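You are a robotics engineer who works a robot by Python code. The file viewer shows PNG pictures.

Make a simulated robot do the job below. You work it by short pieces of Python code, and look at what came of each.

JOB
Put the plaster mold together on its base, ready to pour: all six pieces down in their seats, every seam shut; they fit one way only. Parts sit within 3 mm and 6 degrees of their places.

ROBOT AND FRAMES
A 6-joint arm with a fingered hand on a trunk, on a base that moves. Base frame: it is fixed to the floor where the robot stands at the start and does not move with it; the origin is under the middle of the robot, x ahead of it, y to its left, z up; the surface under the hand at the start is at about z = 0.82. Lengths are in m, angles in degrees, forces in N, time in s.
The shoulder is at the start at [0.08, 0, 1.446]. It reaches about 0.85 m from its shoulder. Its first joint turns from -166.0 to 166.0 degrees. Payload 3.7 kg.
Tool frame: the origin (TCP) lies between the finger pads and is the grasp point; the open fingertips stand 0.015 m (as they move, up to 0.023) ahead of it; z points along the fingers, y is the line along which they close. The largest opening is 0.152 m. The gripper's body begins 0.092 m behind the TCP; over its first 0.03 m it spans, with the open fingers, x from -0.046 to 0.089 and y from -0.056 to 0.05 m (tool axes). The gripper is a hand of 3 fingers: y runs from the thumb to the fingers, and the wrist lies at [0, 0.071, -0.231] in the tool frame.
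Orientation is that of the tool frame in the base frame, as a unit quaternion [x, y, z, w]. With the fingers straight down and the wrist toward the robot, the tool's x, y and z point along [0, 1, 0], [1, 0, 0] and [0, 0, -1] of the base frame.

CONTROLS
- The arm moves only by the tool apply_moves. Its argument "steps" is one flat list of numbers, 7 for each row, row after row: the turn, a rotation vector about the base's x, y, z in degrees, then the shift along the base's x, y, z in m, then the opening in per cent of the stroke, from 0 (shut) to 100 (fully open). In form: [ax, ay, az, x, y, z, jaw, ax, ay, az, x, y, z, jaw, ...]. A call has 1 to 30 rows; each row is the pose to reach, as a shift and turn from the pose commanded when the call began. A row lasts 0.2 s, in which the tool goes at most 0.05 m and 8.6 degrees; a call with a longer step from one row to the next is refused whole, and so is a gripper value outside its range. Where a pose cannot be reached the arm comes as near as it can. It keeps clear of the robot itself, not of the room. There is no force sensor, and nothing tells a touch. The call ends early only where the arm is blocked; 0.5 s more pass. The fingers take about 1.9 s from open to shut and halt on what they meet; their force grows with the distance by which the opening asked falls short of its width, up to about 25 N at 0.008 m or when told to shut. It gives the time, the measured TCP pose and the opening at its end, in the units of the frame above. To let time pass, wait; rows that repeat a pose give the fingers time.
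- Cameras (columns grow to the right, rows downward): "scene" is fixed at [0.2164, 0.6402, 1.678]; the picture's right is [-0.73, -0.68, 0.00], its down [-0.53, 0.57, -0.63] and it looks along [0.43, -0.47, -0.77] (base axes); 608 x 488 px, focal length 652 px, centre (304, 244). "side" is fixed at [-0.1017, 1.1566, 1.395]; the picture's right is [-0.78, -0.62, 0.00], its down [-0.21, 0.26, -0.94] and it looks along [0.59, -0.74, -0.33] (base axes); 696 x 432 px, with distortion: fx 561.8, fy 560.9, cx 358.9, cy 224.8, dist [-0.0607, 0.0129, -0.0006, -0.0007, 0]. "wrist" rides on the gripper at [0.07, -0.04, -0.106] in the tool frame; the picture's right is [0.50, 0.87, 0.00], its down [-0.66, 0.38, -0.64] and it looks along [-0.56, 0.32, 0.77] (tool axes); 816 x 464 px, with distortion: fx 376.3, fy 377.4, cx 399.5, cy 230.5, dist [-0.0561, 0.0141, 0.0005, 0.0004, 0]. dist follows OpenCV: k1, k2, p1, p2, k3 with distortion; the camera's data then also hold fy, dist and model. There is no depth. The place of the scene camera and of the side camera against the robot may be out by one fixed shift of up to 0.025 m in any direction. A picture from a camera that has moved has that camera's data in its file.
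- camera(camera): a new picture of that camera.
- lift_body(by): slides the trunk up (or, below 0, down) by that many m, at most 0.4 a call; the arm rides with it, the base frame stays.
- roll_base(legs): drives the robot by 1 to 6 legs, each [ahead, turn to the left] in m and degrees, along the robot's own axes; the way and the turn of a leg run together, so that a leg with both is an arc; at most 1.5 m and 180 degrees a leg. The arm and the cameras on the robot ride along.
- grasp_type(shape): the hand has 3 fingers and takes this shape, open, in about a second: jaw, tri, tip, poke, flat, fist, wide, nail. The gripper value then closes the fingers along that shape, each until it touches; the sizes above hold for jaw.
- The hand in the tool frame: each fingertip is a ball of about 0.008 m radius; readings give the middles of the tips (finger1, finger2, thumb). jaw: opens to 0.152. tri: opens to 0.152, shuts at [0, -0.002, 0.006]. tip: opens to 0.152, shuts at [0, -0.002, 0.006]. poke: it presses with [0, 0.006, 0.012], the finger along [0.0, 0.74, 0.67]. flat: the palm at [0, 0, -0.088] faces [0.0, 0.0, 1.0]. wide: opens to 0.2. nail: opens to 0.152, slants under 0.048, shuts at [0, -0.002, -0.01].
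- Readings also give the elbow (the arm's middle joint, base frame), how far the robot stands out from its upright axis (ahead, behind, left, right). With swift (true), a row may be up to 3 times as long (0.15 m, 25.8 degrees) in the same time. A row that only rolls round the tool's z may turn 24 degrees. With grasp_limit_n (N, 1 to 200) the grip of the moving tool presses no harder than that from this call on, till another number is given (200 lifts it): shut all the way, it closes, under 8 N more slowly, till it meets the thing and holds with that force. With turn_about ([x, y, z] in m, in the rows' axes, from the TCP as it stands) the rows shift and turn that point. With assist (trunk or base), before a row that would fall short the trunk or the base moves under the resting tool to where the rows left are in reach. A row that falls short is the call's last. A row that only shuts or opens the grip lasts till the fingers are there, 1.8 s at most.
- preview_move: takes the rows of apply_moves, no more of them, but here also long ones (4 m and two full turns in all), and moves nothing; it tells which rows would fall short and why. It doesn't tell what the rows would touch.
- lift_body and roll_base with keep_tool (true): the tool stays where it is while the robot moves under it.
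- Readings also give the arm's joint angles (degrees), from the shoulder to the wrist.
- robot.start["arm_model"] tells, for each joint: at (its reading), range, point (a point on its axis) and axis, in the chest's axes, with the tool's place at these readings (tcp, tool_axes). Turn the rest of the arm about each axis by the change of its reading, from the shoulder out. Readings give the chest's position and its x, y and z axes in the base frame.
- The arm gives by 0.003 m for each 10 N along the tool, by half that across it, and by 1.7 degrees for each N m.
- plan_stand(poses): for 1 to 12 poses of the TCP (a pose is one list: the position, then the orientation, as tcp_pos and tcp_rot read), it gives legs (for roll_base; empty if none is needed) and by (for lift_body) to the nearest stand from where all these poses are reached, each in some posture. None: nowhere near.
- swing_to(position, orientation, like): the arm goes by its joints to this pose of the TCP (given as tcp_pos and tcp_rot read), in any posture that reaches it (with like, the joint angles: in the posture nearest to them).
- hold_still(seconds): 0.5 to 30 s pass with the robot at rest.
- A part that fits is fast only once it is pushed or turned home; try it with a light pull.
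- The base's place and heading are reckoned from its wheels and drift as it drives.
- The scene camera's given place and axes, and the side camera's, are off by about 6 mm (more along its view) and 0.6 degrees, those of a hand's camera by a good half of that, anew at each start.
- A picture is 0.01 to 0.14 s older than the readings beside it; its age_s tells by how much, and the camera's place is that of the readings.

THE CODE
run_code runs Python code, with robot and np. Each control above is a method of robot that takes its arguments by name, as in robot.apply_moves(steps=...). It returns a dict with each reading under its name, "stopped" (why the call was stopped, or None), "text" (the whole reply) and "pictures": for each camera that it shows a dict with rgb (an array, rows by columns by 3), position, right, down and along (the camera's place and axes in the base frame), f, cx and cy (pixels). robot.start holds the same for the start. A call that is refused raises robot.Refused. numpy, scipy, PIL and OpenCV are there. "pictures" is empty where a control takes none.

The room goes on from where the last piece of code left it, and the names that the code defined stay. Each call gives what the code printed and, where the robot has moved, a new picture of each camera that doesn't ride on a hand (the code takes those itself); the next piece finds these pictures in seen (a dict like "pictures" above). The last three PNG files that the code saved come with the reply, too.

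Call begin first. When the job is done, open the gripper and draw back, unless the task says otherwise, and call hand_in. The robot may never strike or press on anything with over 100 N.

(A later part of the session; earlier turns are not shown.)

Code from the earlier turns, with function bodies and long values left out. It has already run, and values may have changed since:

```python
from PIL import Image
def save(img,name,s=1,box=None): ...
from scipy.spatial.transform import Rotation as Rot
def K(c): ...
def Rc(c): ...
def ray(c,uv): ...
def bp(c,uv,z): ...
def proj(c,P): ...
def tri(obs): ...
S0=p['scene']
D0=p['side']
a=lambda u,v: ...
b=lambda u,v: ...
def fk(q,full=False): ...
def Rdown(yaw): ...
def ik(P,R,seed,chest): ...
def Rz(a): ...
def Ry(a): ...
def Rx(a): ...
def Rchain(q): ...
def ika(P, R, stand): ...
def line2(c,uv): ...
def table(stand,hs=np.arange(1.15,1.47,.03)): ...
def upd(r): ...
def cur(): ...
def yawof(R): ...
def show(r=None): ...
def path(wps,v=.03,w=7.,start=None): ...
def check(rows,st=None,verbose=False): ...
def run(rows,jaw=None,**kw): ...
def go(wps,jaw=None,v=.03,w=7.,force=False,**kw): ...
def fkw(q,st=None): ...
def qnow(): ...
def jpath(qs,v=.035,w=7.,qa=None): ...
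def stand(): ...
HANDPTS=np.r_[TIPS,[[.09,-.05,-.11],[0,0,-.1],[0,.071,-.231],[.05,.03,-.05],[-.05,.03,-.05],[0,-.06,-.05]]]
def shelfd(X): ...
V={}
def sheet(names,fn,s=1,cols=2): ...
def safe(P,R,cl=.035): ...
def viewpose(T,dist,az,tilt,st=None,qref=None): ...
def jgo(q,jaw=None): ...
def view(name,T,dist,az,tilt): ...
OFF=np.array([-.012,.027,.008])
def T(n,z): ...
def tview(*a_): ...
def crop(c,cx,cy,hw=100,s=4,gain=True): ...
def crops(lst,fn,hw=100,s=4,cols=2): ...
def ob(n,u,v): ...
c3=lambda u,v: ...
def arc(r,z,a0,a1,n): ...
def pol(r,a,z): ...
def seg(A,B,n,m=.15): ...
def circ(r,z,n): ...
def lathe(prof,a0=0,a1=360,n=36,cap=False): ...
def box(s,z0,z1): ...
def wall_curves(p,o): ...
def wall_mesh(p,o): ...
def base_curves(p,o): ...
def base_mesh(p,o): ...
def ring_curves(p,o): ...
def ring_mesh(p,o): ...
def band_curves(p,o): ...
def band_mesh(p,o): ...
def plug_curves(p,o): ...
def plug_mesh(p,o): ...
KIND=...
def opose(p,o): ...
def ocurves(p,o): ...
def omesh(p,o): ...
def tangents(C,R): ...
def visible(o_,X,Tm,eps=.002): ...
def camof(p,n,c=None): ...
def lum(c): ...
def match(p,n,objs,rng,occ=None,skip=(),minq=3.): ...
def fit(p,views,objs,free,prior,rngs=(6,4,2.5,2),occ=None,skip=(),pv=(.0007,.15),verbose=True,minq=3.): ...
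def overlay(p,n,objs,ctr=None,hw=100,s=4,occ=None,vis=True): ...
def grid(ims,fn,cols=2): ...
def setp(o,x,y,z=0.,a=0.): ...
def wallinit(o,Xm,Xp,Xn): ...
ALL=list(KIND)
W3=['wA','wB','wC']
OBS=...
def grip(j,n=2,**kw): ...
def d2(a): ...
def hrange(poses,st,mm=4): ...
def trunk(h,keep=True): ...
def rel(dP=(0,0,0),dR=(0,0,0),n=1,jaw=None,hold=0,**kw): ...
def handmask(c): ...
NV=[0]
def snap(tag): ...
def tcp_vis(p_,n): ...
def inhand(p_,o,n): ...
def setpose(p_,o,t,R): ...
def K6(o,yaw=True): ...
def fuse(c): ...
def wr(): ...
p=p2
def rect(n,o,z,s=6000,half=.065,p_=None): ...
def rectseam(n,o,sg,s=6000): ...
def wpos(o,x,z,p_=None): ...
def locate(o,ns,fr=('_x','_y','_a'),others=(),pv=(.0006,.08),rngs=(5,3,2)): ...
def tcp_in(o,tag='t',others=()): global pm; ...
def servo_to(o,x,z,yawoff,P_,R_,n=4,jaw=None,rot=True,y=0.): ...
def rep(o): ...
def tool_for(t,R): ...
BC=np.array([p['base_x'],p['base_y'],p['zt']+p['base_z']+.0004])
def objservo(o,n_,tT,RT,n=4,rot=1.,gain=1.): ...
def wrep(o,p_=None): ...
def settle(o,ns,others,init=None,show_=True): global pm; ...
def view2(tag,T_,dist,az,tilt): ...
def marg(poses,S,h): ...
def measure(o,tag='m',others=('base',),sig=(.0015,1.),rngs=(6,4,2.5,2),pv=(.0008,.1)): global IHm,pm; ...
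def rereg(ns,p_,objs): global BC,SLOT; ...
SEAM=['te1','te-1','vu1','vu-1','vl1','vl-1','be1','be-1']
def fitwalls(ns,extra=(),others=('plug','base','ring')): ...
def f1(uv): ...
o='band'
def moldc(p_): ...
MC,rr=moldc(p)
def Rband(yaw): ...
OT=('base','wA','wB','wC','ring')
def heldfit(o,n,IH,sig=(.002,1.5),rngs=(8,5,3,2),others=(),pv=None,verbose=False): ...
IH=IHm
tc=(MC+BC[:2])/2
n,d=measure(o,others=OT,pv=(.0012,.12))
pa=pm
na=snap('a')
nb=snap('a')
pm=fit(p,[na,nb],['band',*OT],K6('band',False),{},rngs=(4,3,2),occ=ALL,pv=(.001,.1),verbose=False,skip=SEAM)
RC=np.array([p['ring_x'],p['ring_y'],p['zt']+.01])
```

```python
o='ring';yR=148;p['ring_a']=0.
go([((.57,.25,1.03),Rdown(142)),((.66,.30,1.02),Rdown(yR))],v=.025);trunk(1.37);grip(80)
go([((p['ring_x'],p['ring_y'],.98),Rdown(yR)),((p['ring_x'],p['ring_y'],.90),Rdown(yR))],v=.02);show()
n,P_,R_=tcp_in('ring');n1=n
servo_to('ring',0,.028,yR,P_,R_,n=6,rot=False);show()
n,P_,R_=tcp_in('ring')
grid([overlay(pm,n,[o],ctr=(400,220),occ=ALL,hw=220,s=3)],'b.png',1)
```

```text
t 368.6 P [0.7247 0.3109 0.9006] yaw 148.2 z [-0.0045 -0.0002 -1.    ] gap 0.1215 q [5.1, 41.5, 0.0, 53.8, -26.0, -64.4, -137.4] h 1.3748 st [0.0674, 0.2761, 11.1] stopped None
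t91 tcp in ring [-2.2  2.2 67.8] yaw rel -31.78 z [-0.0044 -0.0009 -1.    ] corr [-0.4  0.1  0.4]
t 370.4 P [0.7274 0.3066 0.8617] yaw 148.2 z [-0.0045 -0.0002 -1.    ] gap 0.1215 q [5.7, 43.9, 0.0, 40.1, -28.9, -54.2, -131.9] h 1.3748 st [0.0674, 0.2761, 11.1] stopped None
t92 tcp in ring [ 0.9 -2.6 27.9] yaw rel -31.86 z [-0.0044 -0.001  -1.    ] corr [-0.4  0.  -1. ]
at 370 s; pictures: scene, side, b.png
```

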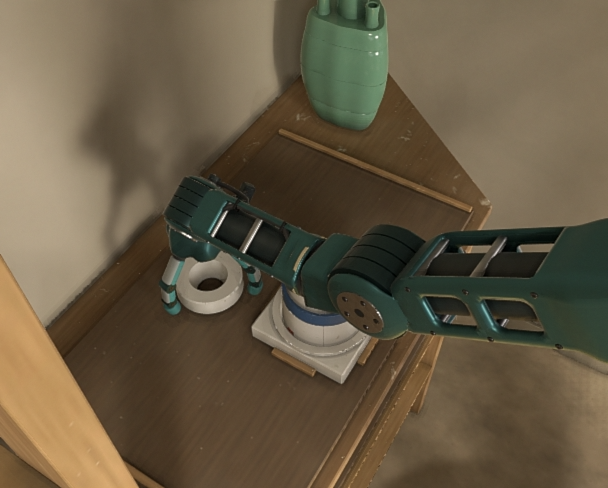

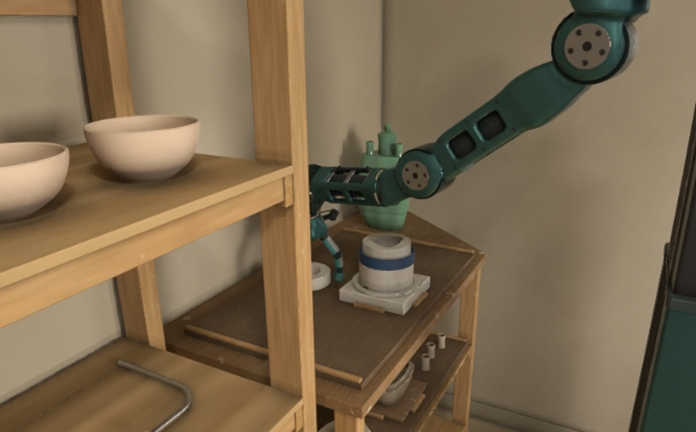

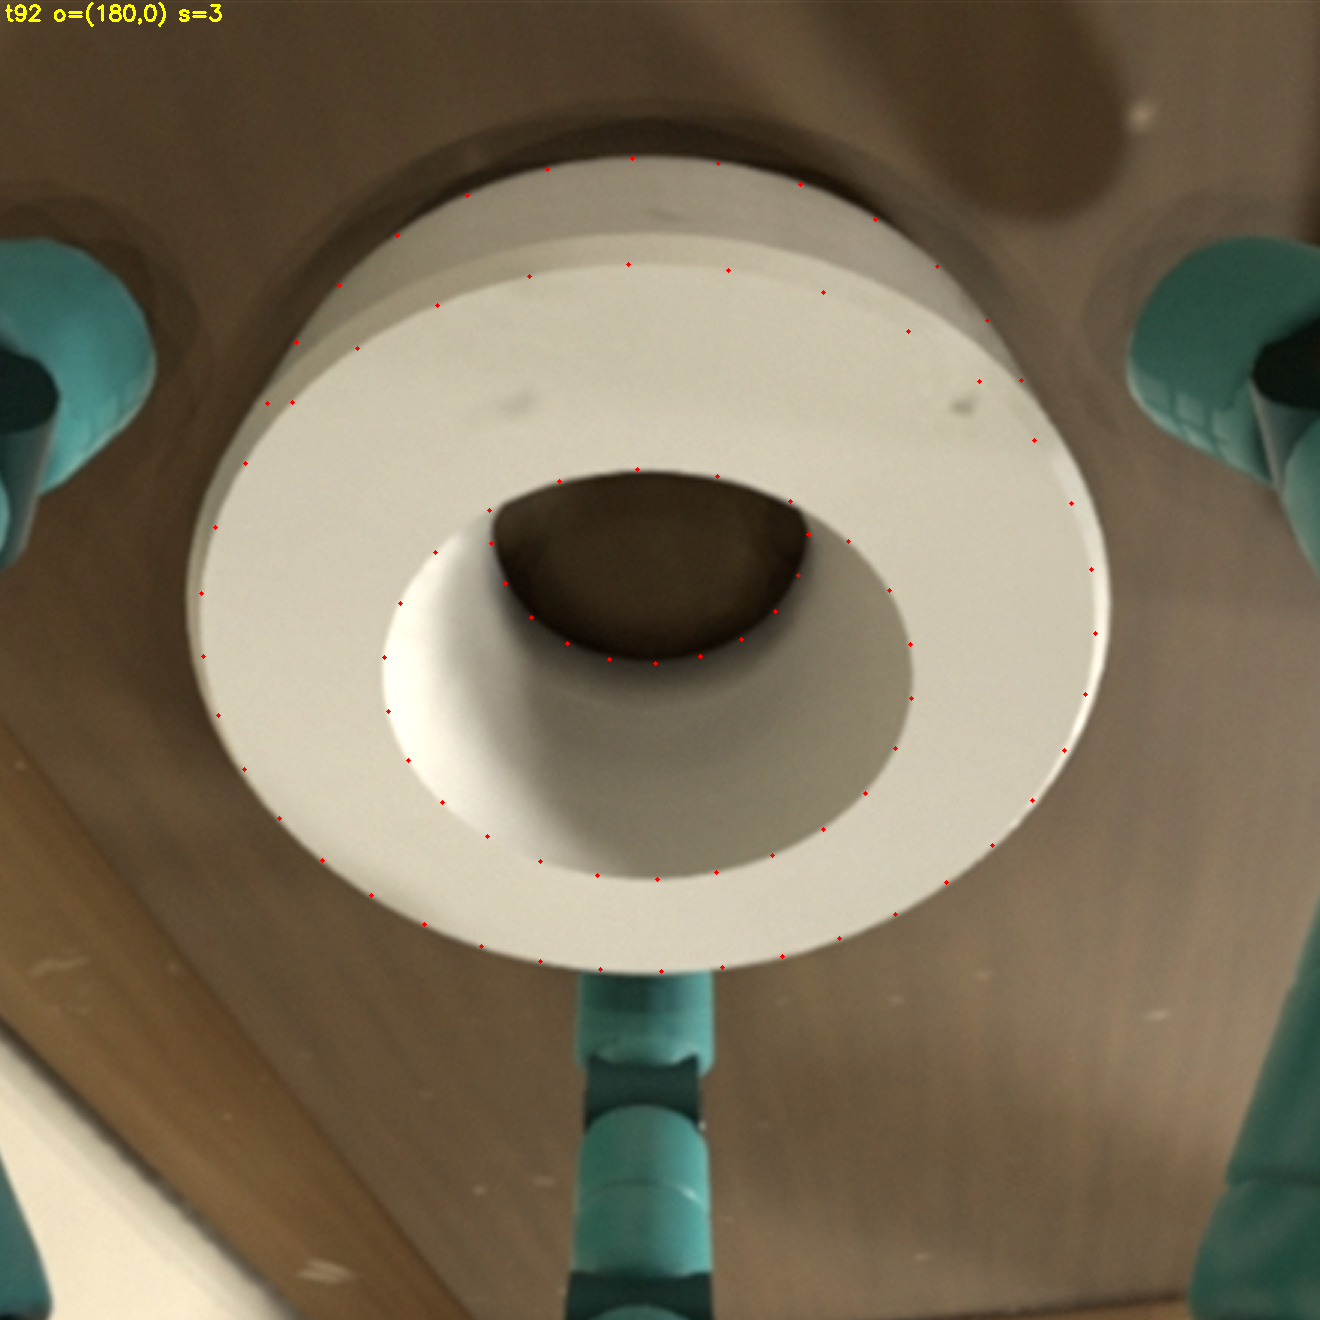

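```python
rel((-.0005,.0018,0),n=2,hold=1)
n,P_,R_=tcp_in('ring');IH=inhand(pm,o,n)
r=grip(0,n=3,grasp_limit_n=18);print(r['finger_gap'],r['fingertips'])
n,d=measure(o,others=(),sig=(.002,2));rep(o);IH=IHm
rel((0,0,.025),n=6,hold=2)
n,d=measure(o,others=(),sig=(.002,2));rep(o);IH=IHm
upd(robot.hold_still(seconds=2))
n,d=measure(o,others=(),sig=(.002,2));rep(o);IH=IHm
# search a pose that shows the underside to the side camera
best=[]
st=(*stand()[:3],1.47)
for x,y,z in [(.66,.08,1.05),(.62,.08,1.1),(.6,.1,1.15),(.66,.12,1.1)]:
    P=np.array([x,y,z]);dv=D0['position']+OFF-P;el=np.degrees(np.arcsin(dv[2]/np.linalg.norm(dv)));az=np.degrees(np.arctan2(dv[1],dv[0]))
    for tl in (20,30,40):
        for yaw in range(90,180,10):
            R=Rot.from_rotvec(d2(az-90)*np.radians(tl)).as_matrix()@Rdown(yaw);s=ika(P,R,st)
            if s and s[0][1]>5 and s[0][0][6]<0: best.append((tl-el,s[0][1],P,tl,yaw,az,R[:,2]))
best.sort(key=lambda x:-x[0]-x[1]*.2)
for b_ in best[:12]: print(b_)
```

```text
t93 tcp in ring [ 0.5  0.2 27.5] yaw rel -31.84 z [-0.0038 -0.0006 -1.    ] corr [ 0.4  0.3 -0.2]
0.0954 [[0.0494, 0.0282, 0.0058], [-0.0482, 0.0275, 0.0058], [-0.0007, -0.056, 0.0057]]
m94 off mm [169.57  71.17 -27.51] tilt -0.19 0.03 yaw 0.01 | inhand [ 0.1  0.2 26.9] cam corr [-0.  -0.  -0.1] [-0.  0.  0.]
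   in-hand tilt deg [0.04 0.22] yaw -121.83 tips [[0.0494, 0.0282, 0.0058], [-0.0482, 0.0275, 0.0058], [-0.0007, -0.056, 0.0057]]
m95 off mm [170.97  70.6   -1.86] tilt -0.01 0.09 yaw -0.02 | inhand [-0.   0.2 27.2] cam corr [-0. -0.  0.] [-0. -0. -0.]
   in-hand tilt deg [0.16 0.08] yaw -121.83 tips [[0.0494, 0.0282, 0.0058], [-0.0482, 0.0275, 0.0058], [-0.0007, -0.056, 0.0057]]
m96 off mm [170.99  70.59  -1.83] tilt -0.02 0.08 yaw -0.03 | inhand [ 0.   0.2 27.2] cam corr [ 0.  0. -0.] [0. 0. 0.]
   in-hand tilt deg [0.15 0.09] yaw -121.83 tips [[0.0494, 0.0282, 0.0058], [-0.0482, 0.0275, 0.0058], [-0.0007, -0.056, 0.0057]]
(np.float64(28.966483863736705), np.float64(8.650477316545135), array([0.6 , 0.1 , 1.15]), 40, 140, np.float64(123.37041374245257), array([-0.3536,  0.5368, -0.766 ]))
(np.float64(28.966483863736705), np.float64(7.7454510501083575), array([0.6 , 0.1 , 1.15]), 40, 130, np.float64(123.37041374245257), array([-0.3536,  0.5368, -0.766 ]))
(np.float64(28.966483863736705), np.float64(6.6646727816067965), array([0.6 , 0.1 , 1.15]), 40, 120, np.float64(123.37041374245257), array([-0.3536,  0.5368, -0.766 ]))
(np.float64(28.966483863736705), np.float64(5.873525291424897), array([0.6 , 0.1 , 1.15]), 40, 110, np.float64(123.37041374245257), array([-0.3536,  0.5368, -0.766 ]))
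(np.float64(28.966483863736705), np.float64(5.872638929125387), array([0.6 , 0.1 , 1.15]), 40, 100, np.float64(123.37041374245257), array([-0.3536,  0.5368, -0.766 ]))
(np.float64(17.121338803979818), np.float64(19.021233395082987), array([0.62, 0.08, 1.1 ]), 30, 120, np.float64(123.6169219763675), array([-0.2768,  0.4164, -0.866 ]))
(np.float64(17.121338803979818), np.float64(18.020783685864345), array([0.62, 0.08, 1.1 ]), 30, 110, np.float64(123.6169219763675), array([-0.2768,  0.4164, -0.866 ]))
(np.float64(17.02676659532996), np.float64(16.70731819932121), array([0.66, 0.12, 1.1 ]), 30, 130, np.float64(126.03345873160684), array([-0.2941,  0.4043, -0.866 ]))
(np.float64(18.966483863736705), np.float64(6.951946556529023), array([0.6 , 0.1 , 1.15]), 30, 140, np.float64(123.37041374245257), array([-0.275 ,  0.4176, -0.866 ]))
(np.float64(17.121338803979818), np.float64(15.786681552376422), array([0.62, 0.08, 1.1 ]), 30, 100, np.float64(123.6169219763675), array([-0.2768,  0.4164, -0.866 ]))
(np.float64(17.121338803979818), np.float64(14.829985911696951), array([0.62, 0.08, 1.1 ]), 30, 130, np.float64(123.6169219763675), array([-0.2768,  0.4164, -0.866 ]))
(np.float64(18.966483863736705), np.float64(5.463598201200355), array([0.6 , 0.1 , 1.15]), 30, 130, np.float64(123.37041374245257), array([-0.275 ,  0.4176, -0.866 ]))
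at 377 s; pictures: scene, side
```

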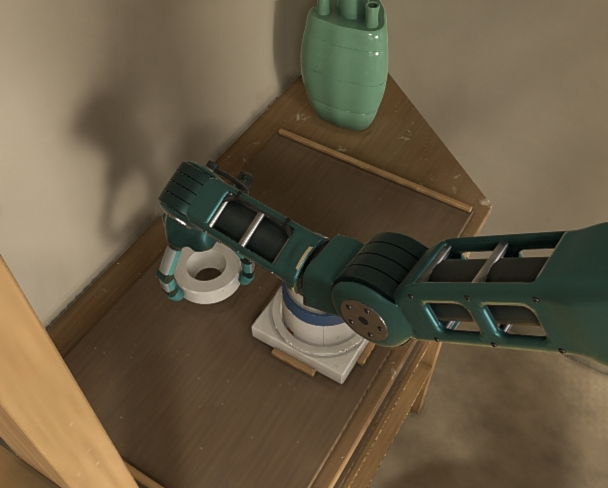

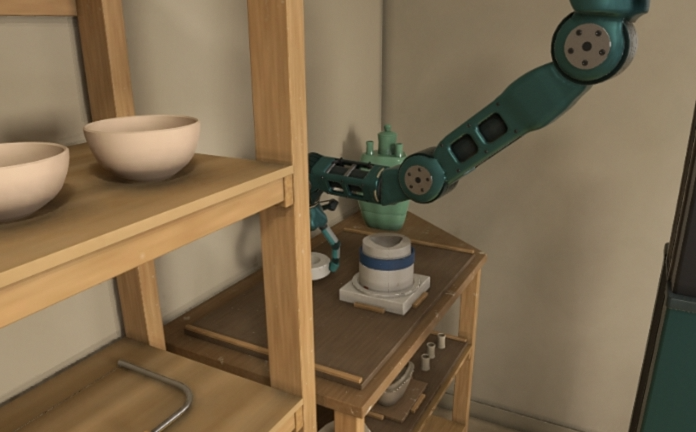

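```python
go([((.725,.31,1.0),Rdown(yR)),((.67,.16,1.04),Rdown(135))],v=.02,w=4);trunk(1.47)
Rs_=Rot.from_rotvec(d2(123.5-90)*np.radians(35)).as_matrix()@Rdown(125)
wps=[((.61,.09,1.11),Rs_)];print(check(path(wps)))
go(wps,v=.012,w=2.5);show()
G2=robot.camera(camera='side')['pictures']['side']
u2,v2=proj(G2,cur()[0]-OFF+cur()[1][:,2]*.02)
Image.fromarray(crop(G2,u2,v2,50,12)).save('a.png')
n,d=measure(o,others=(),sig=(.002,2));rep(o)
```

```text
(np.float64(15.0), np.float64(1.216))
t 386.4 P [0.609  0.0896 1.1082] yaw 125.1 z [-0.3165  0.4728 -0.8224] gap 0.0947 q [39.5, 55.8, 0.0, 49.8, -1.9, -100.5, -153.4] h 1.4668 st [0.0674, 0.2761, 11.1] stopped None
m97 off mm [  43.38 -135.58  226.86] tilt 28.84 19.02 yaw -23.31 | inhand [ 0.1  0.2 27. ] cam corr [-0.  0. -0.] [-0.  0.  0.]
   in-hand tilt deg [0.21 0.14] yaw -121.85 tips [[0.0494, 0.0282, 0.0058], [-0.0482, 0.0275, 0.0058], [-0.0007, -0.056, 0.0057]]
at 386 s; pictures: scene, side, a.png
```

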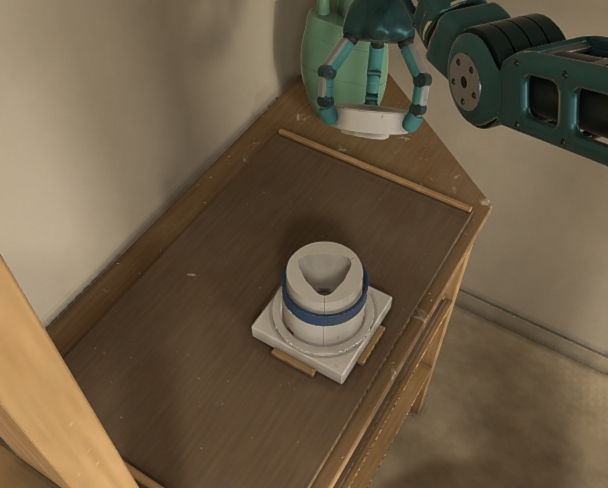

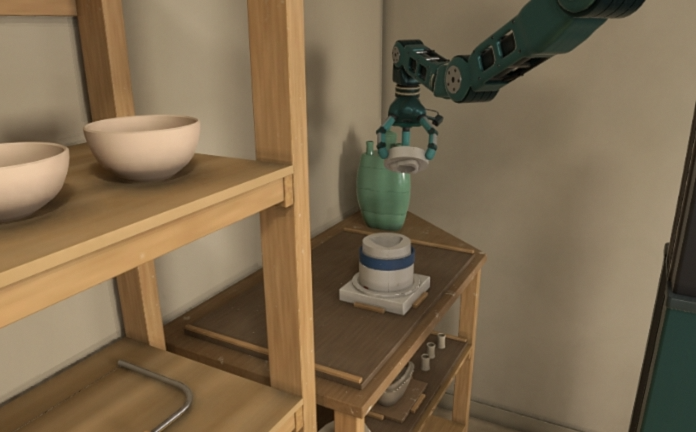

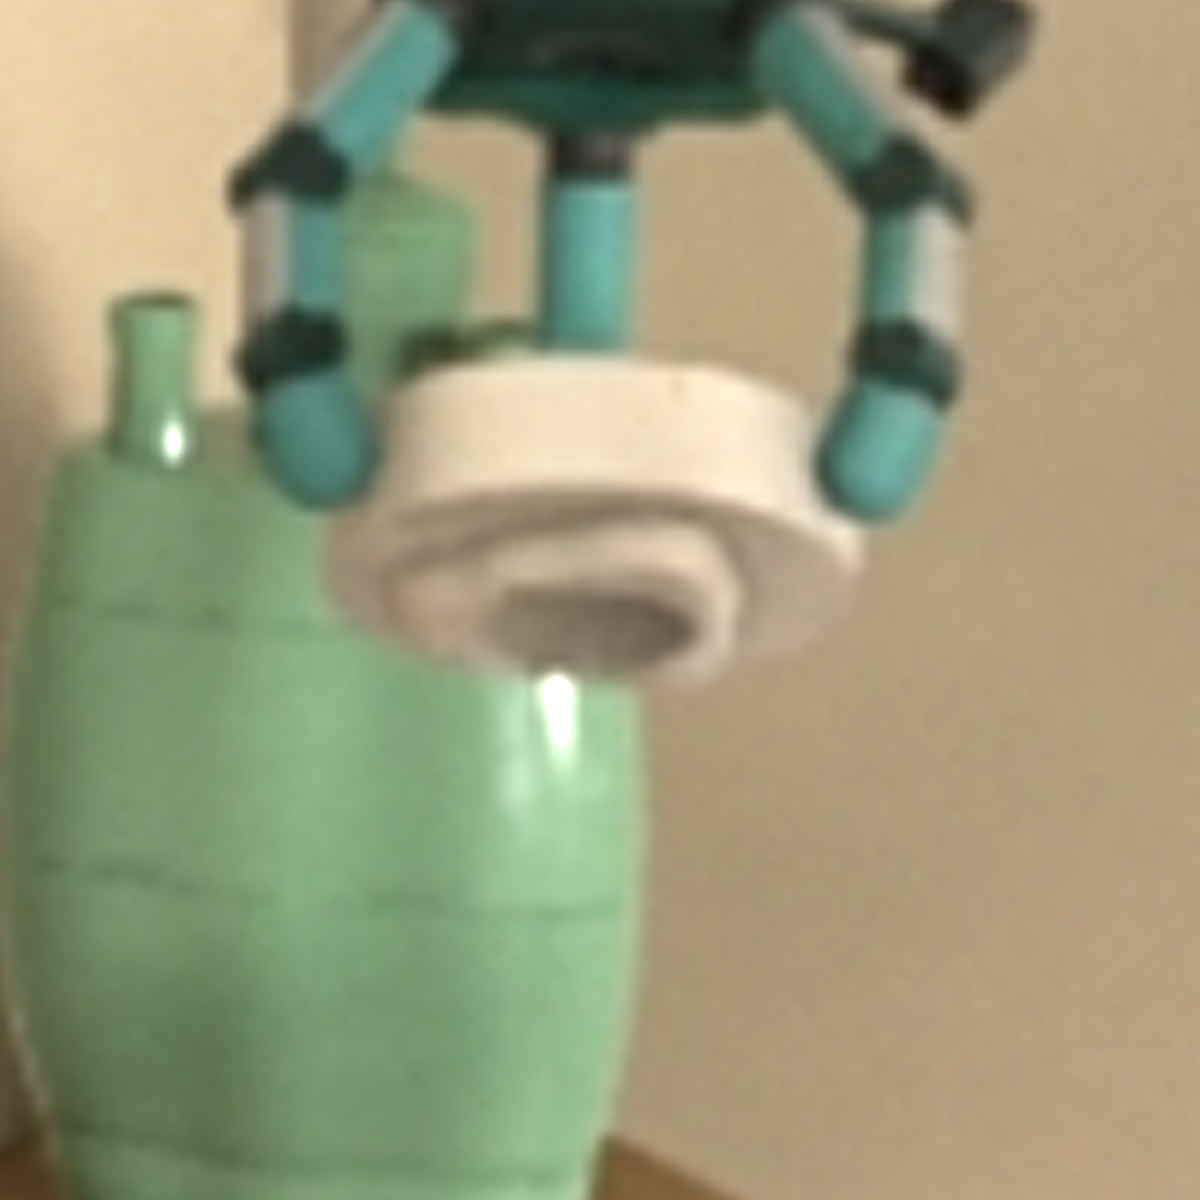

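```python
def fixed(tag):
    out=[]
    w_=wr()
    for cam in ('scene','side'):
        c=dict(robot.camera(camera=cam)['pictures'][cam]);c['tool']=(w_['P'],w_['R']);NV[0]+=1;nm=f'{tag}{cam}{NV[0]}';V[nm]=c;out.append(nm)
    return out
FX=fixed('u')
st=stand();best=[];qn=qnow()
for x in (.45,.5,.55):
  for y in (.25,.3,.35,.4):
    for z in (1.15,1.2,1.25,1.3):
        P=np.array([x,y,z]);uv=proj(S0,P-OFF)
        if not(70<uv[0]<540 and 70<uv[1]<420): continue
        dv=S0['position']+OFF-P;L=np.linalg.norm(dv)
        for az in (95,110,125):
            for tl in (65,75,85):
                for yaw in range(0,360,15):
                    R=Rot.from_rotvec(d2(az-90)*np.radians(tl)).as_matrix()@Rdown(yaw);s=ika(P,R,st)
                    if s and s[0][1]>10 and s[0][0][6]<0 and s[0][2][2]>1.1:
                        best.append(((R[:,2]@dv/L)/L-np.abs(s[0][0]-qn).sum()*.002,round(s[0][1]),P,az,tl,yaw,round(L,2),round(np.degrees(np.arcsin(R[:,2]@dv/L))),s[0][0].round(),uv.round(),proj(D0,P-OFF).round()))
best.sort(key=lambda x:-x[0])
for b_ in best[:14]: print(b_)
```

```text
(np.float64(0.8130928504263761), 11, array([0.5 , 0.35, 1.3 ]), 125, 85, 225, np.float64(0.58), 43, array([  34.,   33.,    0.,   88.,  102., -104., -157.]), array([303., 142.]), array([379.,  87.]))
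(np.float64(0.8117935893240447), 13, array([0.55, 0.4 , 1.3 ]), 125, 85, 210, np.float64(0.58), 41, array([  26.,   39.,    0.,   81.,   89., -102., -150.]), array([222., 144.]), array([340.,  88.]))
(np.float64(0.7846698053019301), 10, array([0.45, 0.35, 1.3 ]), 125, 85, 225, np.float64(0.56), 41, array([  36.,   26.,    0.,  101.,  105., -105., -151.]), array([346., 169.]), array([402.,  89.]))
(np.float64(0.7761573103256555), 16, array([0.5, 0.4, 1.3]), 125, 85, 225, np.float64(0.55), 40, array([  28.,   31.,    0.,   93.,   99.,  -99., -156.]), array([262., 171.]), array([362.,  89.]))
(np.float64(0.7723880291952203), 12, array([0.5, 0.4, 1.3]), 125, 85, 210, np.float64(0.55), 40, array([  27.,   32.,    0.,   95.,   91., -103., -143.]), array([262., 171.]), array([362.,  89.]))
(np.float64(0.7524394565607266), 13, array([0.55, 0.3 , 1.3 ]), 110, 85, 195, np.float64(0.64), 42, array([  41.,   37.,    0.,   86.,   89., -102., -148.]), array([300.,  91.]), array([374.,  84.]))
(np.float64(0.750143455260861), 10, array([0.5 , 0.25, 1.3 ]), 110, 85, 210, np.float64(0.64), 46, array([  49.,   34.,    0.,   87.,  102., -105., -158.]), array([374.,  90.]), array([410.,  83.]))
(np.float64(0.7458683078644193), 16, array([0.45, 0.4 , 1.3 ]), 125, 85, 225, np.float64(0.53), 38, array([  30.,   24.,    0.,  106.,  101.,  -99., -150.]), array([306., 200.]), array([386.,  91.]))
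(np.float64(0.7439999362758554), 15, array([0.5, 0.3, 1.3]), 110, 85, 210, np.float64(0.61), 42, array([  44.,   29.,    0.,   96.,  100., -100., -155.]), array([340., 115.]), array([395.,  85.]))
(np.float64(0.7324948650984864), 11, array([0.55, 0.3 , 1.3 ]), 110, 85, 210, np.float64(0.64), 42, array([  41.,   36.,    0.,   83.,   97.,  -98., -161.]), array([300.,  91.]), array([374.,  84.]))
(np.float64(0.7293917093365752), 11, array([0.5, 0.3, 1.3]), 110, 85, 195, np.float64(0.61), 42, array([  44.,   30.,    0.,   98.,   92., -104., -141.]), array([340., 115.]), array([395.,  85.]))
(np.float64(0.7264070005027962), 13, array([0.45, 0.3 , 1.3 ]), 110, 85, 210, np.float64(0.59), 42, array([  48.,   23.,    0.,  106.,  104., -102., -149.]), array([383., 140.]), array([418.,  87.]))
(np.float64(0.7263944302322456), 11, array([0.45, 0.4 , 1.3 ]), 125, 85, 210, np.float64(0.53), 38, array([  30.,   25.,    0.,  108.,   94., -104., -137.]), array([306., 200.]), array([386.,  91.]))
(np.float64(0.7006863415135872), 20, array([0.5 , 0.35, 1.3 ]), 110, 85, 210, np.float64(0.58), 39, array([  38.,   26.,    0.,  102.,   97.,  -95., -152.]), array([303., 142.]), array([379.,  87.]))
at 386 s; pictures: none, as the robot has not moved
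```

```python
grip(0,n=2,grasp_limit_n=25)
n,d=measure(o,others=(),sig=(.002,2));rep(o);IH=IHm
Rt_=Rot.from_rotvec(d2(120-90)*np.radians(78)).as_matrix()@Rdown(210);Pt_=np.array([.52,.36,1.28]);s=ika(Pt_,Rt_,stand())[0];print(s[:2])
qS=qnow();rows=jpath([s[0]],v=.015,w=3)
for P,R in rows[::6]: print(P,R[:,2],round(shelfd(P+HANDPTS@R.T).min(),3))
print(check(rows),len(rows))
k=len(rows)//2
run(rows[:k]);n,d=measure(o,others=(),sig=(.002,2));rep(o)
assert np.linalg.norm(IHm[0]-IH[0])<.0015
FX+=fixed('u')
run(jpath([s[0]],v=.015,w=3));n,d=measure(o,others=(),sig=(.002,2));rep(o);show()
FX+=fixed('u')
def ucrop(nm,hw,s_):
    c=V[nm];P,R=c['tool'];u_,v_=proj(c,P-OFF+R[:,2]*.02);return crop(c,u_,v_,hw,s_)
grid([ucrop(FX[-2],80,5),ucrop(FX[-1],50,8)],'a.png')
```

```text
m100 off mm [  44.33 -136.2   228.5 ] tilt 28.89 18.98 yaw -23.19 | inhand [ 0.1  0.2 27. ] cam corr [ 0.  0. -0.] [0. 0. 0.]
   in-hand tilt deg [0.2  0.33] yaw -121.85 tips [[0.0494, 0.0282, 0.0058], [-0.0482, 0.0275, 0.0058], [-0.0001, -0.0544, 0.0061]]
(array([  32.7485,   33.7414,    0.    ,   92.2434,   88.8773, -104.1853, -152.8146]), np.float64(10.814663039087577))
[0.6146 0.1006 1.1114] [-0.2985  0.5016 -0.812 ] 0.461
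[0.6344 0.1644 1.1248] [-0.2269  0.6422 -0.7321] 0.404
[0.6378 0.2254 1.1518] [-0.2066  0.7595 -0.6168] 0.351
[0.6229 0.2795 1.188 ] [-0.2401  0.8415 -0.484 ] 0.305
[0.5896 0.3232 1.2284] [-0.3229  0.8785 -0.3522] 0.27
[0.5397 0.3534 1.2679] [-0.4433  0.8639 -0.239 ] 0.235
(np.float64(10.8), np.float64(1.202)) 33
m101 off mm [ 70.27  39.29 292.69] tilt 54.59 14.31 yaw 9.52 | inhand [ 0.3  0.2 26.9] cam corr [0. 0. 0.] [ 0. -0. -0.]
   in-hand tilt deg [0.08 0.28] yaw -121.79 tips [[0.0494, 0.0282, 0.0058], [-0.0482, 0.0275, 0.0058], [-0.0001, -0.0544, 0.0061]]
m104 off mm [-49.85 142.75 414.85] tilt 68.09 39.03 yaw 61.85 | inhand [ 0.4  0.2 26.7] cam corr [-0.  0.  0.] [ 0.  0. -0.]
   in-hand tilt deg [0.21 0.32] yaw -121.84 tips [[0.0494, 0.0282, 0.0058], [-0.0482, 0.0275, 0.0058], [-0.0001, -0.0544, 0.0061]]
t 395.2 P [0.5202 0.3575 1.2813] yaw -149.8 z [-0.4929  0.846  -0.2034] gap 0.0936 q [32.9, 33.8, 0.0, 92.0, 89.3, -104.4, -152.9] h 1.4668 st [0.0674, 0.2761, 11.1] stopped None
at 395 s; pictures: scene, side, a.png
```

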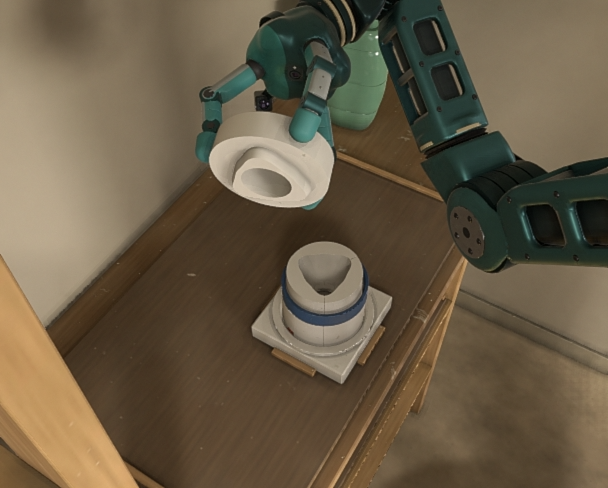

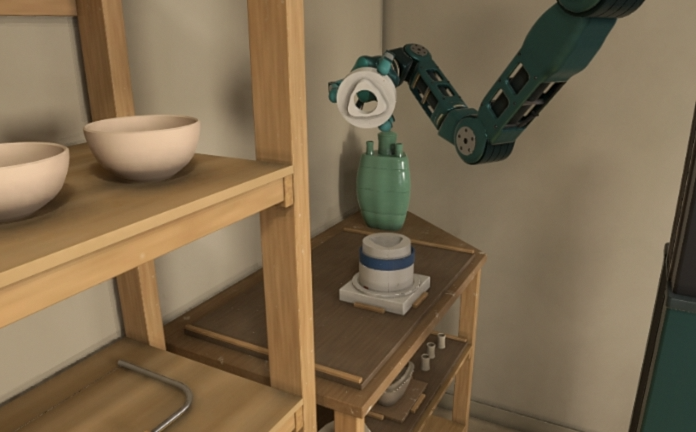

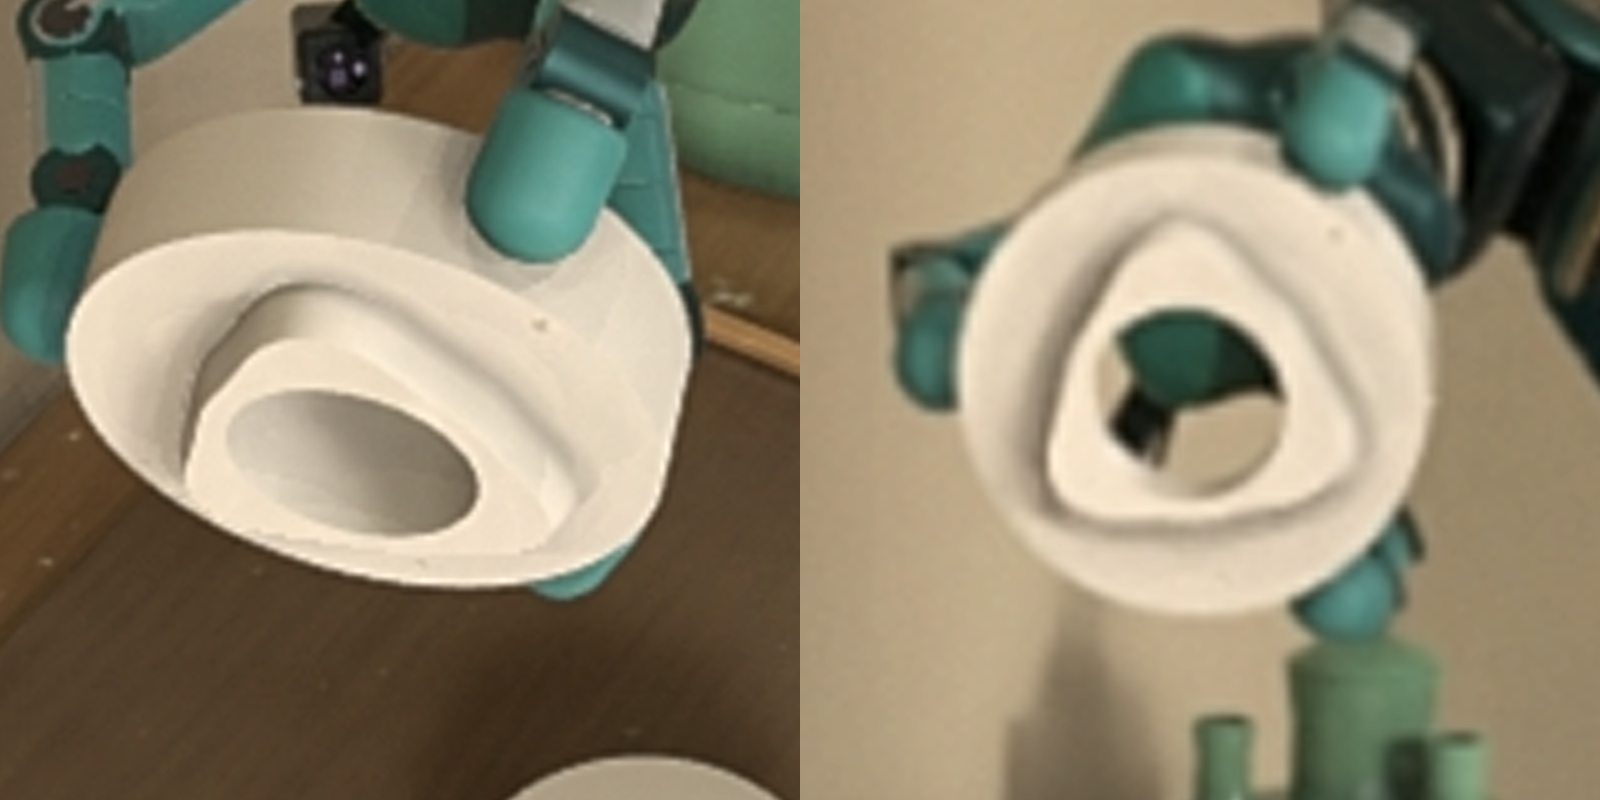

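```python
HV=[n]
for tl,yaw,az in ((78,225,120),(70,205,105)):
    R_=Rot.from_rotvec(d2(az-90)*np.radians(tl)).as_matrix()@Rdown(yaw);wps=[(Pt_+[0,.02,-.01],R_)];m_=check(path(wps,w=3));print(m_)
    if m_[0]>2:
        go(wps,v=.012,w=3);n,d=measure(o,others=(),sig=(.002,2));rep(o);HV.append(n);FX+=fixed('u')
s=ika(np.array([.62,.24,1.06]),Rdown(135),stand())[0];print(s[:2])
rows=jpath([qS,s[0]],v=.015,w=3);rows2=jpath([s[0]],v=.015,w=3)
print(check(rows2),min(P[2] for P,R in rows2),min(shelfd(P+HANDPTS@R.T).min() for P,R in rows2))
if check(rows2)[0]>3 and min(P[2] for P,R in rows2)>1.05: run(rows2)
else: print('long way');run(rows)
show();n,d=measure(o,others=(),sig=(.002,2));rep(o);IH=IHm;HV.append(n)
```

```text
(np.float64(4.8), np.float64(1.193))
m107 off mm [-49.56 166.4  401.77] tilt 68.23 38.2 yaw 76.26 | inhand [ 0.5  0.1 26.8] cam corr [-0.  0.  0.] [0. 0. 0.]
   in-hand tilt deg [0.06 0.46] yaw -121.98 tips [[0.0494, 0.0282, 0.0058], [-0.0482, 0.0275, 0.0058], [-0.0001, -0.0544, 0.0061]]
(np.float64(6.4), np.float64(1.174))
m110 off mm [-43.56 167.53 400.3 ] tilt 67.67 18.11 yaw 57.01 | inhand [ 0.5  0.2 26.8] cam corr [-0.  0.  0.] [0. 0. 0.]
   in-hand tilt deg [0.1  0.44] yaw -121.93 tips [[0.0494, 0.0282, 0.0058], [-0.0482, 0.0275, 0.0058], [-0.0001, -0.0544, 0.0061]]
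(array([  11.9149,   25.9537,    0.    ,   97.5452,  -26.6919,  -92.2424, -144.3624]), np.float64(22.757626563163015))
(np.float64(17.5), np.float64(1.175)) 1.0597203430272675 0.19570525974818895
t 406.2 P [0.6207 0.2389 1.0604] yaw 135.3 z [ 0.0005 -0.0063 -1.    ] gap 0.0935 q [11.8, 25.8, 0.0, 97.8, -27.0, -92.1, -144.7] h 1.4668 st [0.0674, 0.2761, 11.1] stopped None
m113 off mm [ 63.97   0.57 173.1 ] tilt -0.35 -0.27 yaw -12.83 | inhand [ 0.2  0.4 27.2] cam corr [ 0. -0.  0.] [ 0. -0. -0.]
   in-hand tilt deg [0.23 0.15] yaw -121.85 tips [[0.0494, 0.0282, 0.0058], [-0.0482, 0.0275, 0.0058], [-0.0001, -0.0544, 0.0061]]
at 406 s; pictures: scene, side
```

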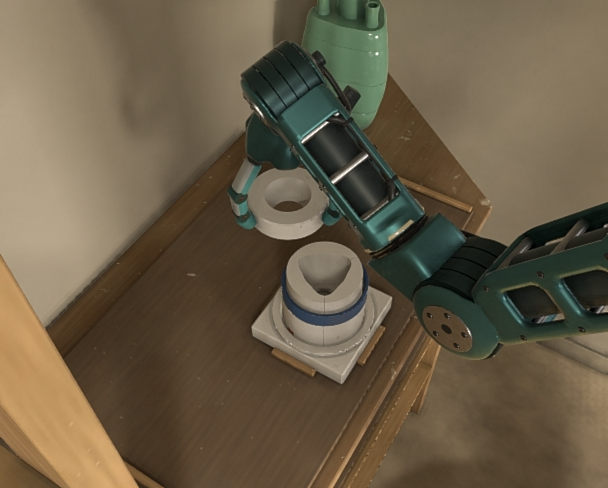

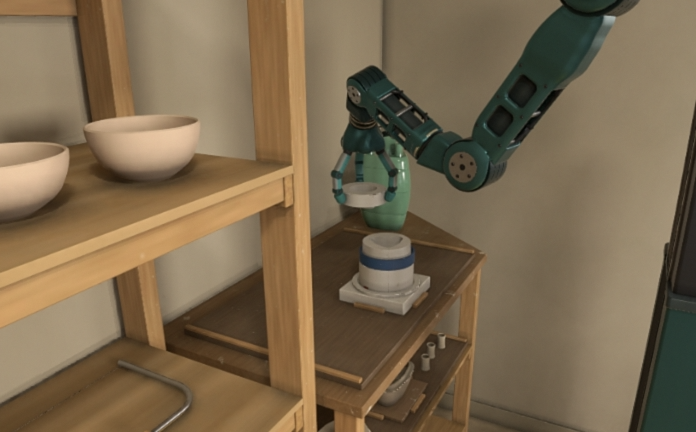

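```python
print(FX)
def ring_mesh(p,o): return lathe([(p['rRo'],p['rH']),(p['rRi'],p['rH']),(p['rRbi'],0),(.026,0),(.028,p['rHb']),(p['rRb'],p['rHb']),(p['rRb'],p['rH']-.002)])
KIND['ring']=(ring_curves,ring_mesh)
IHt=(np.array([.0004,.0002,.0268]),IH[1])
PF={};ims=[]
for nm in FX[4:]:
    c=V[nm];c['mask']=handmask({'rgb':np.pad(c['rgb'],((0,0),(0,210),(0,0)))})[:,:c['rgb'].shape[1]];c['mask'][150:,:95]=False
    p_=dict(p);P,R=c['tool'];setpose(p_,'ring',P+R@IHt[0],R@IHt[1])
    t_,R_=opose(p_,'ring')
    # setpose handles tilts up to 90 deg
    assert np.allclose(R_,R@IHt[1],atol=1e-3)
    for i in range(3): p_[f'{nm}_t{i}']=OFF[i]
    pr={f'{nm}_t{i}':(OFF[i],.012) for i in range(3)};pr.update({f'{nm}_r{i}':(0,.7) for i in range(3)})
    p_['eb']=.2
    pf=fit(p_,[nm],['ring','base','band'],[],pr,rngs=(10,8,6,4,3,2),occ=ALL,pv=(.01,.7),verbose=False)
    PF[nm]=pf;print(nm,np.array([pf[f'{nm}_t{i}']*1000 for i in range(3)]).round(1),np.array([pf[f'{nm}_r{i}'] for i in range(3)]).round(2))
    sc_='scene' in nm
    ims.append(overlay(pf,nm,['ring'],hw=80 if sc_ else 50,s=5 if sc_ else 8,occ=ALL))
grid(ims[:4],'a.png',2)
grid([overlay(PF[nm],nm,['base','band'],hw=80 if 'scene' in nm else 50,s=5 if 'scene' in nm else 8,occ=ALL) for nm in FX[4:6]],'b.png')
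```

```text
['uscene98', 'uside99', 'uscene102', 'uside103', 'uscene105', 'uside106', 'uscene108', 'uside109', 'uscene111', 'uside112']
uscene105 [ 8.3  4.8 -5.8] [ 0.64  0.28 -0.99]
uside106 [-12.1  32.5  -5.3] [-0.63 -0.35 -0.27]
uscene108 [ 4.8  3.8 -5.7] [ 0.67  0.14 -0.83]
uside109 [-11.8  33.4  -5.1] [-0.47 -0.59 -0.45]
uscene111 [15.2 41.4  9.8] [-0.79  1.1  -1.79]
uside112 [-3.8 50.3  6.4] [-1.2   1.06 -0.39]
at 406 s; pictures: a.png, b.png
```

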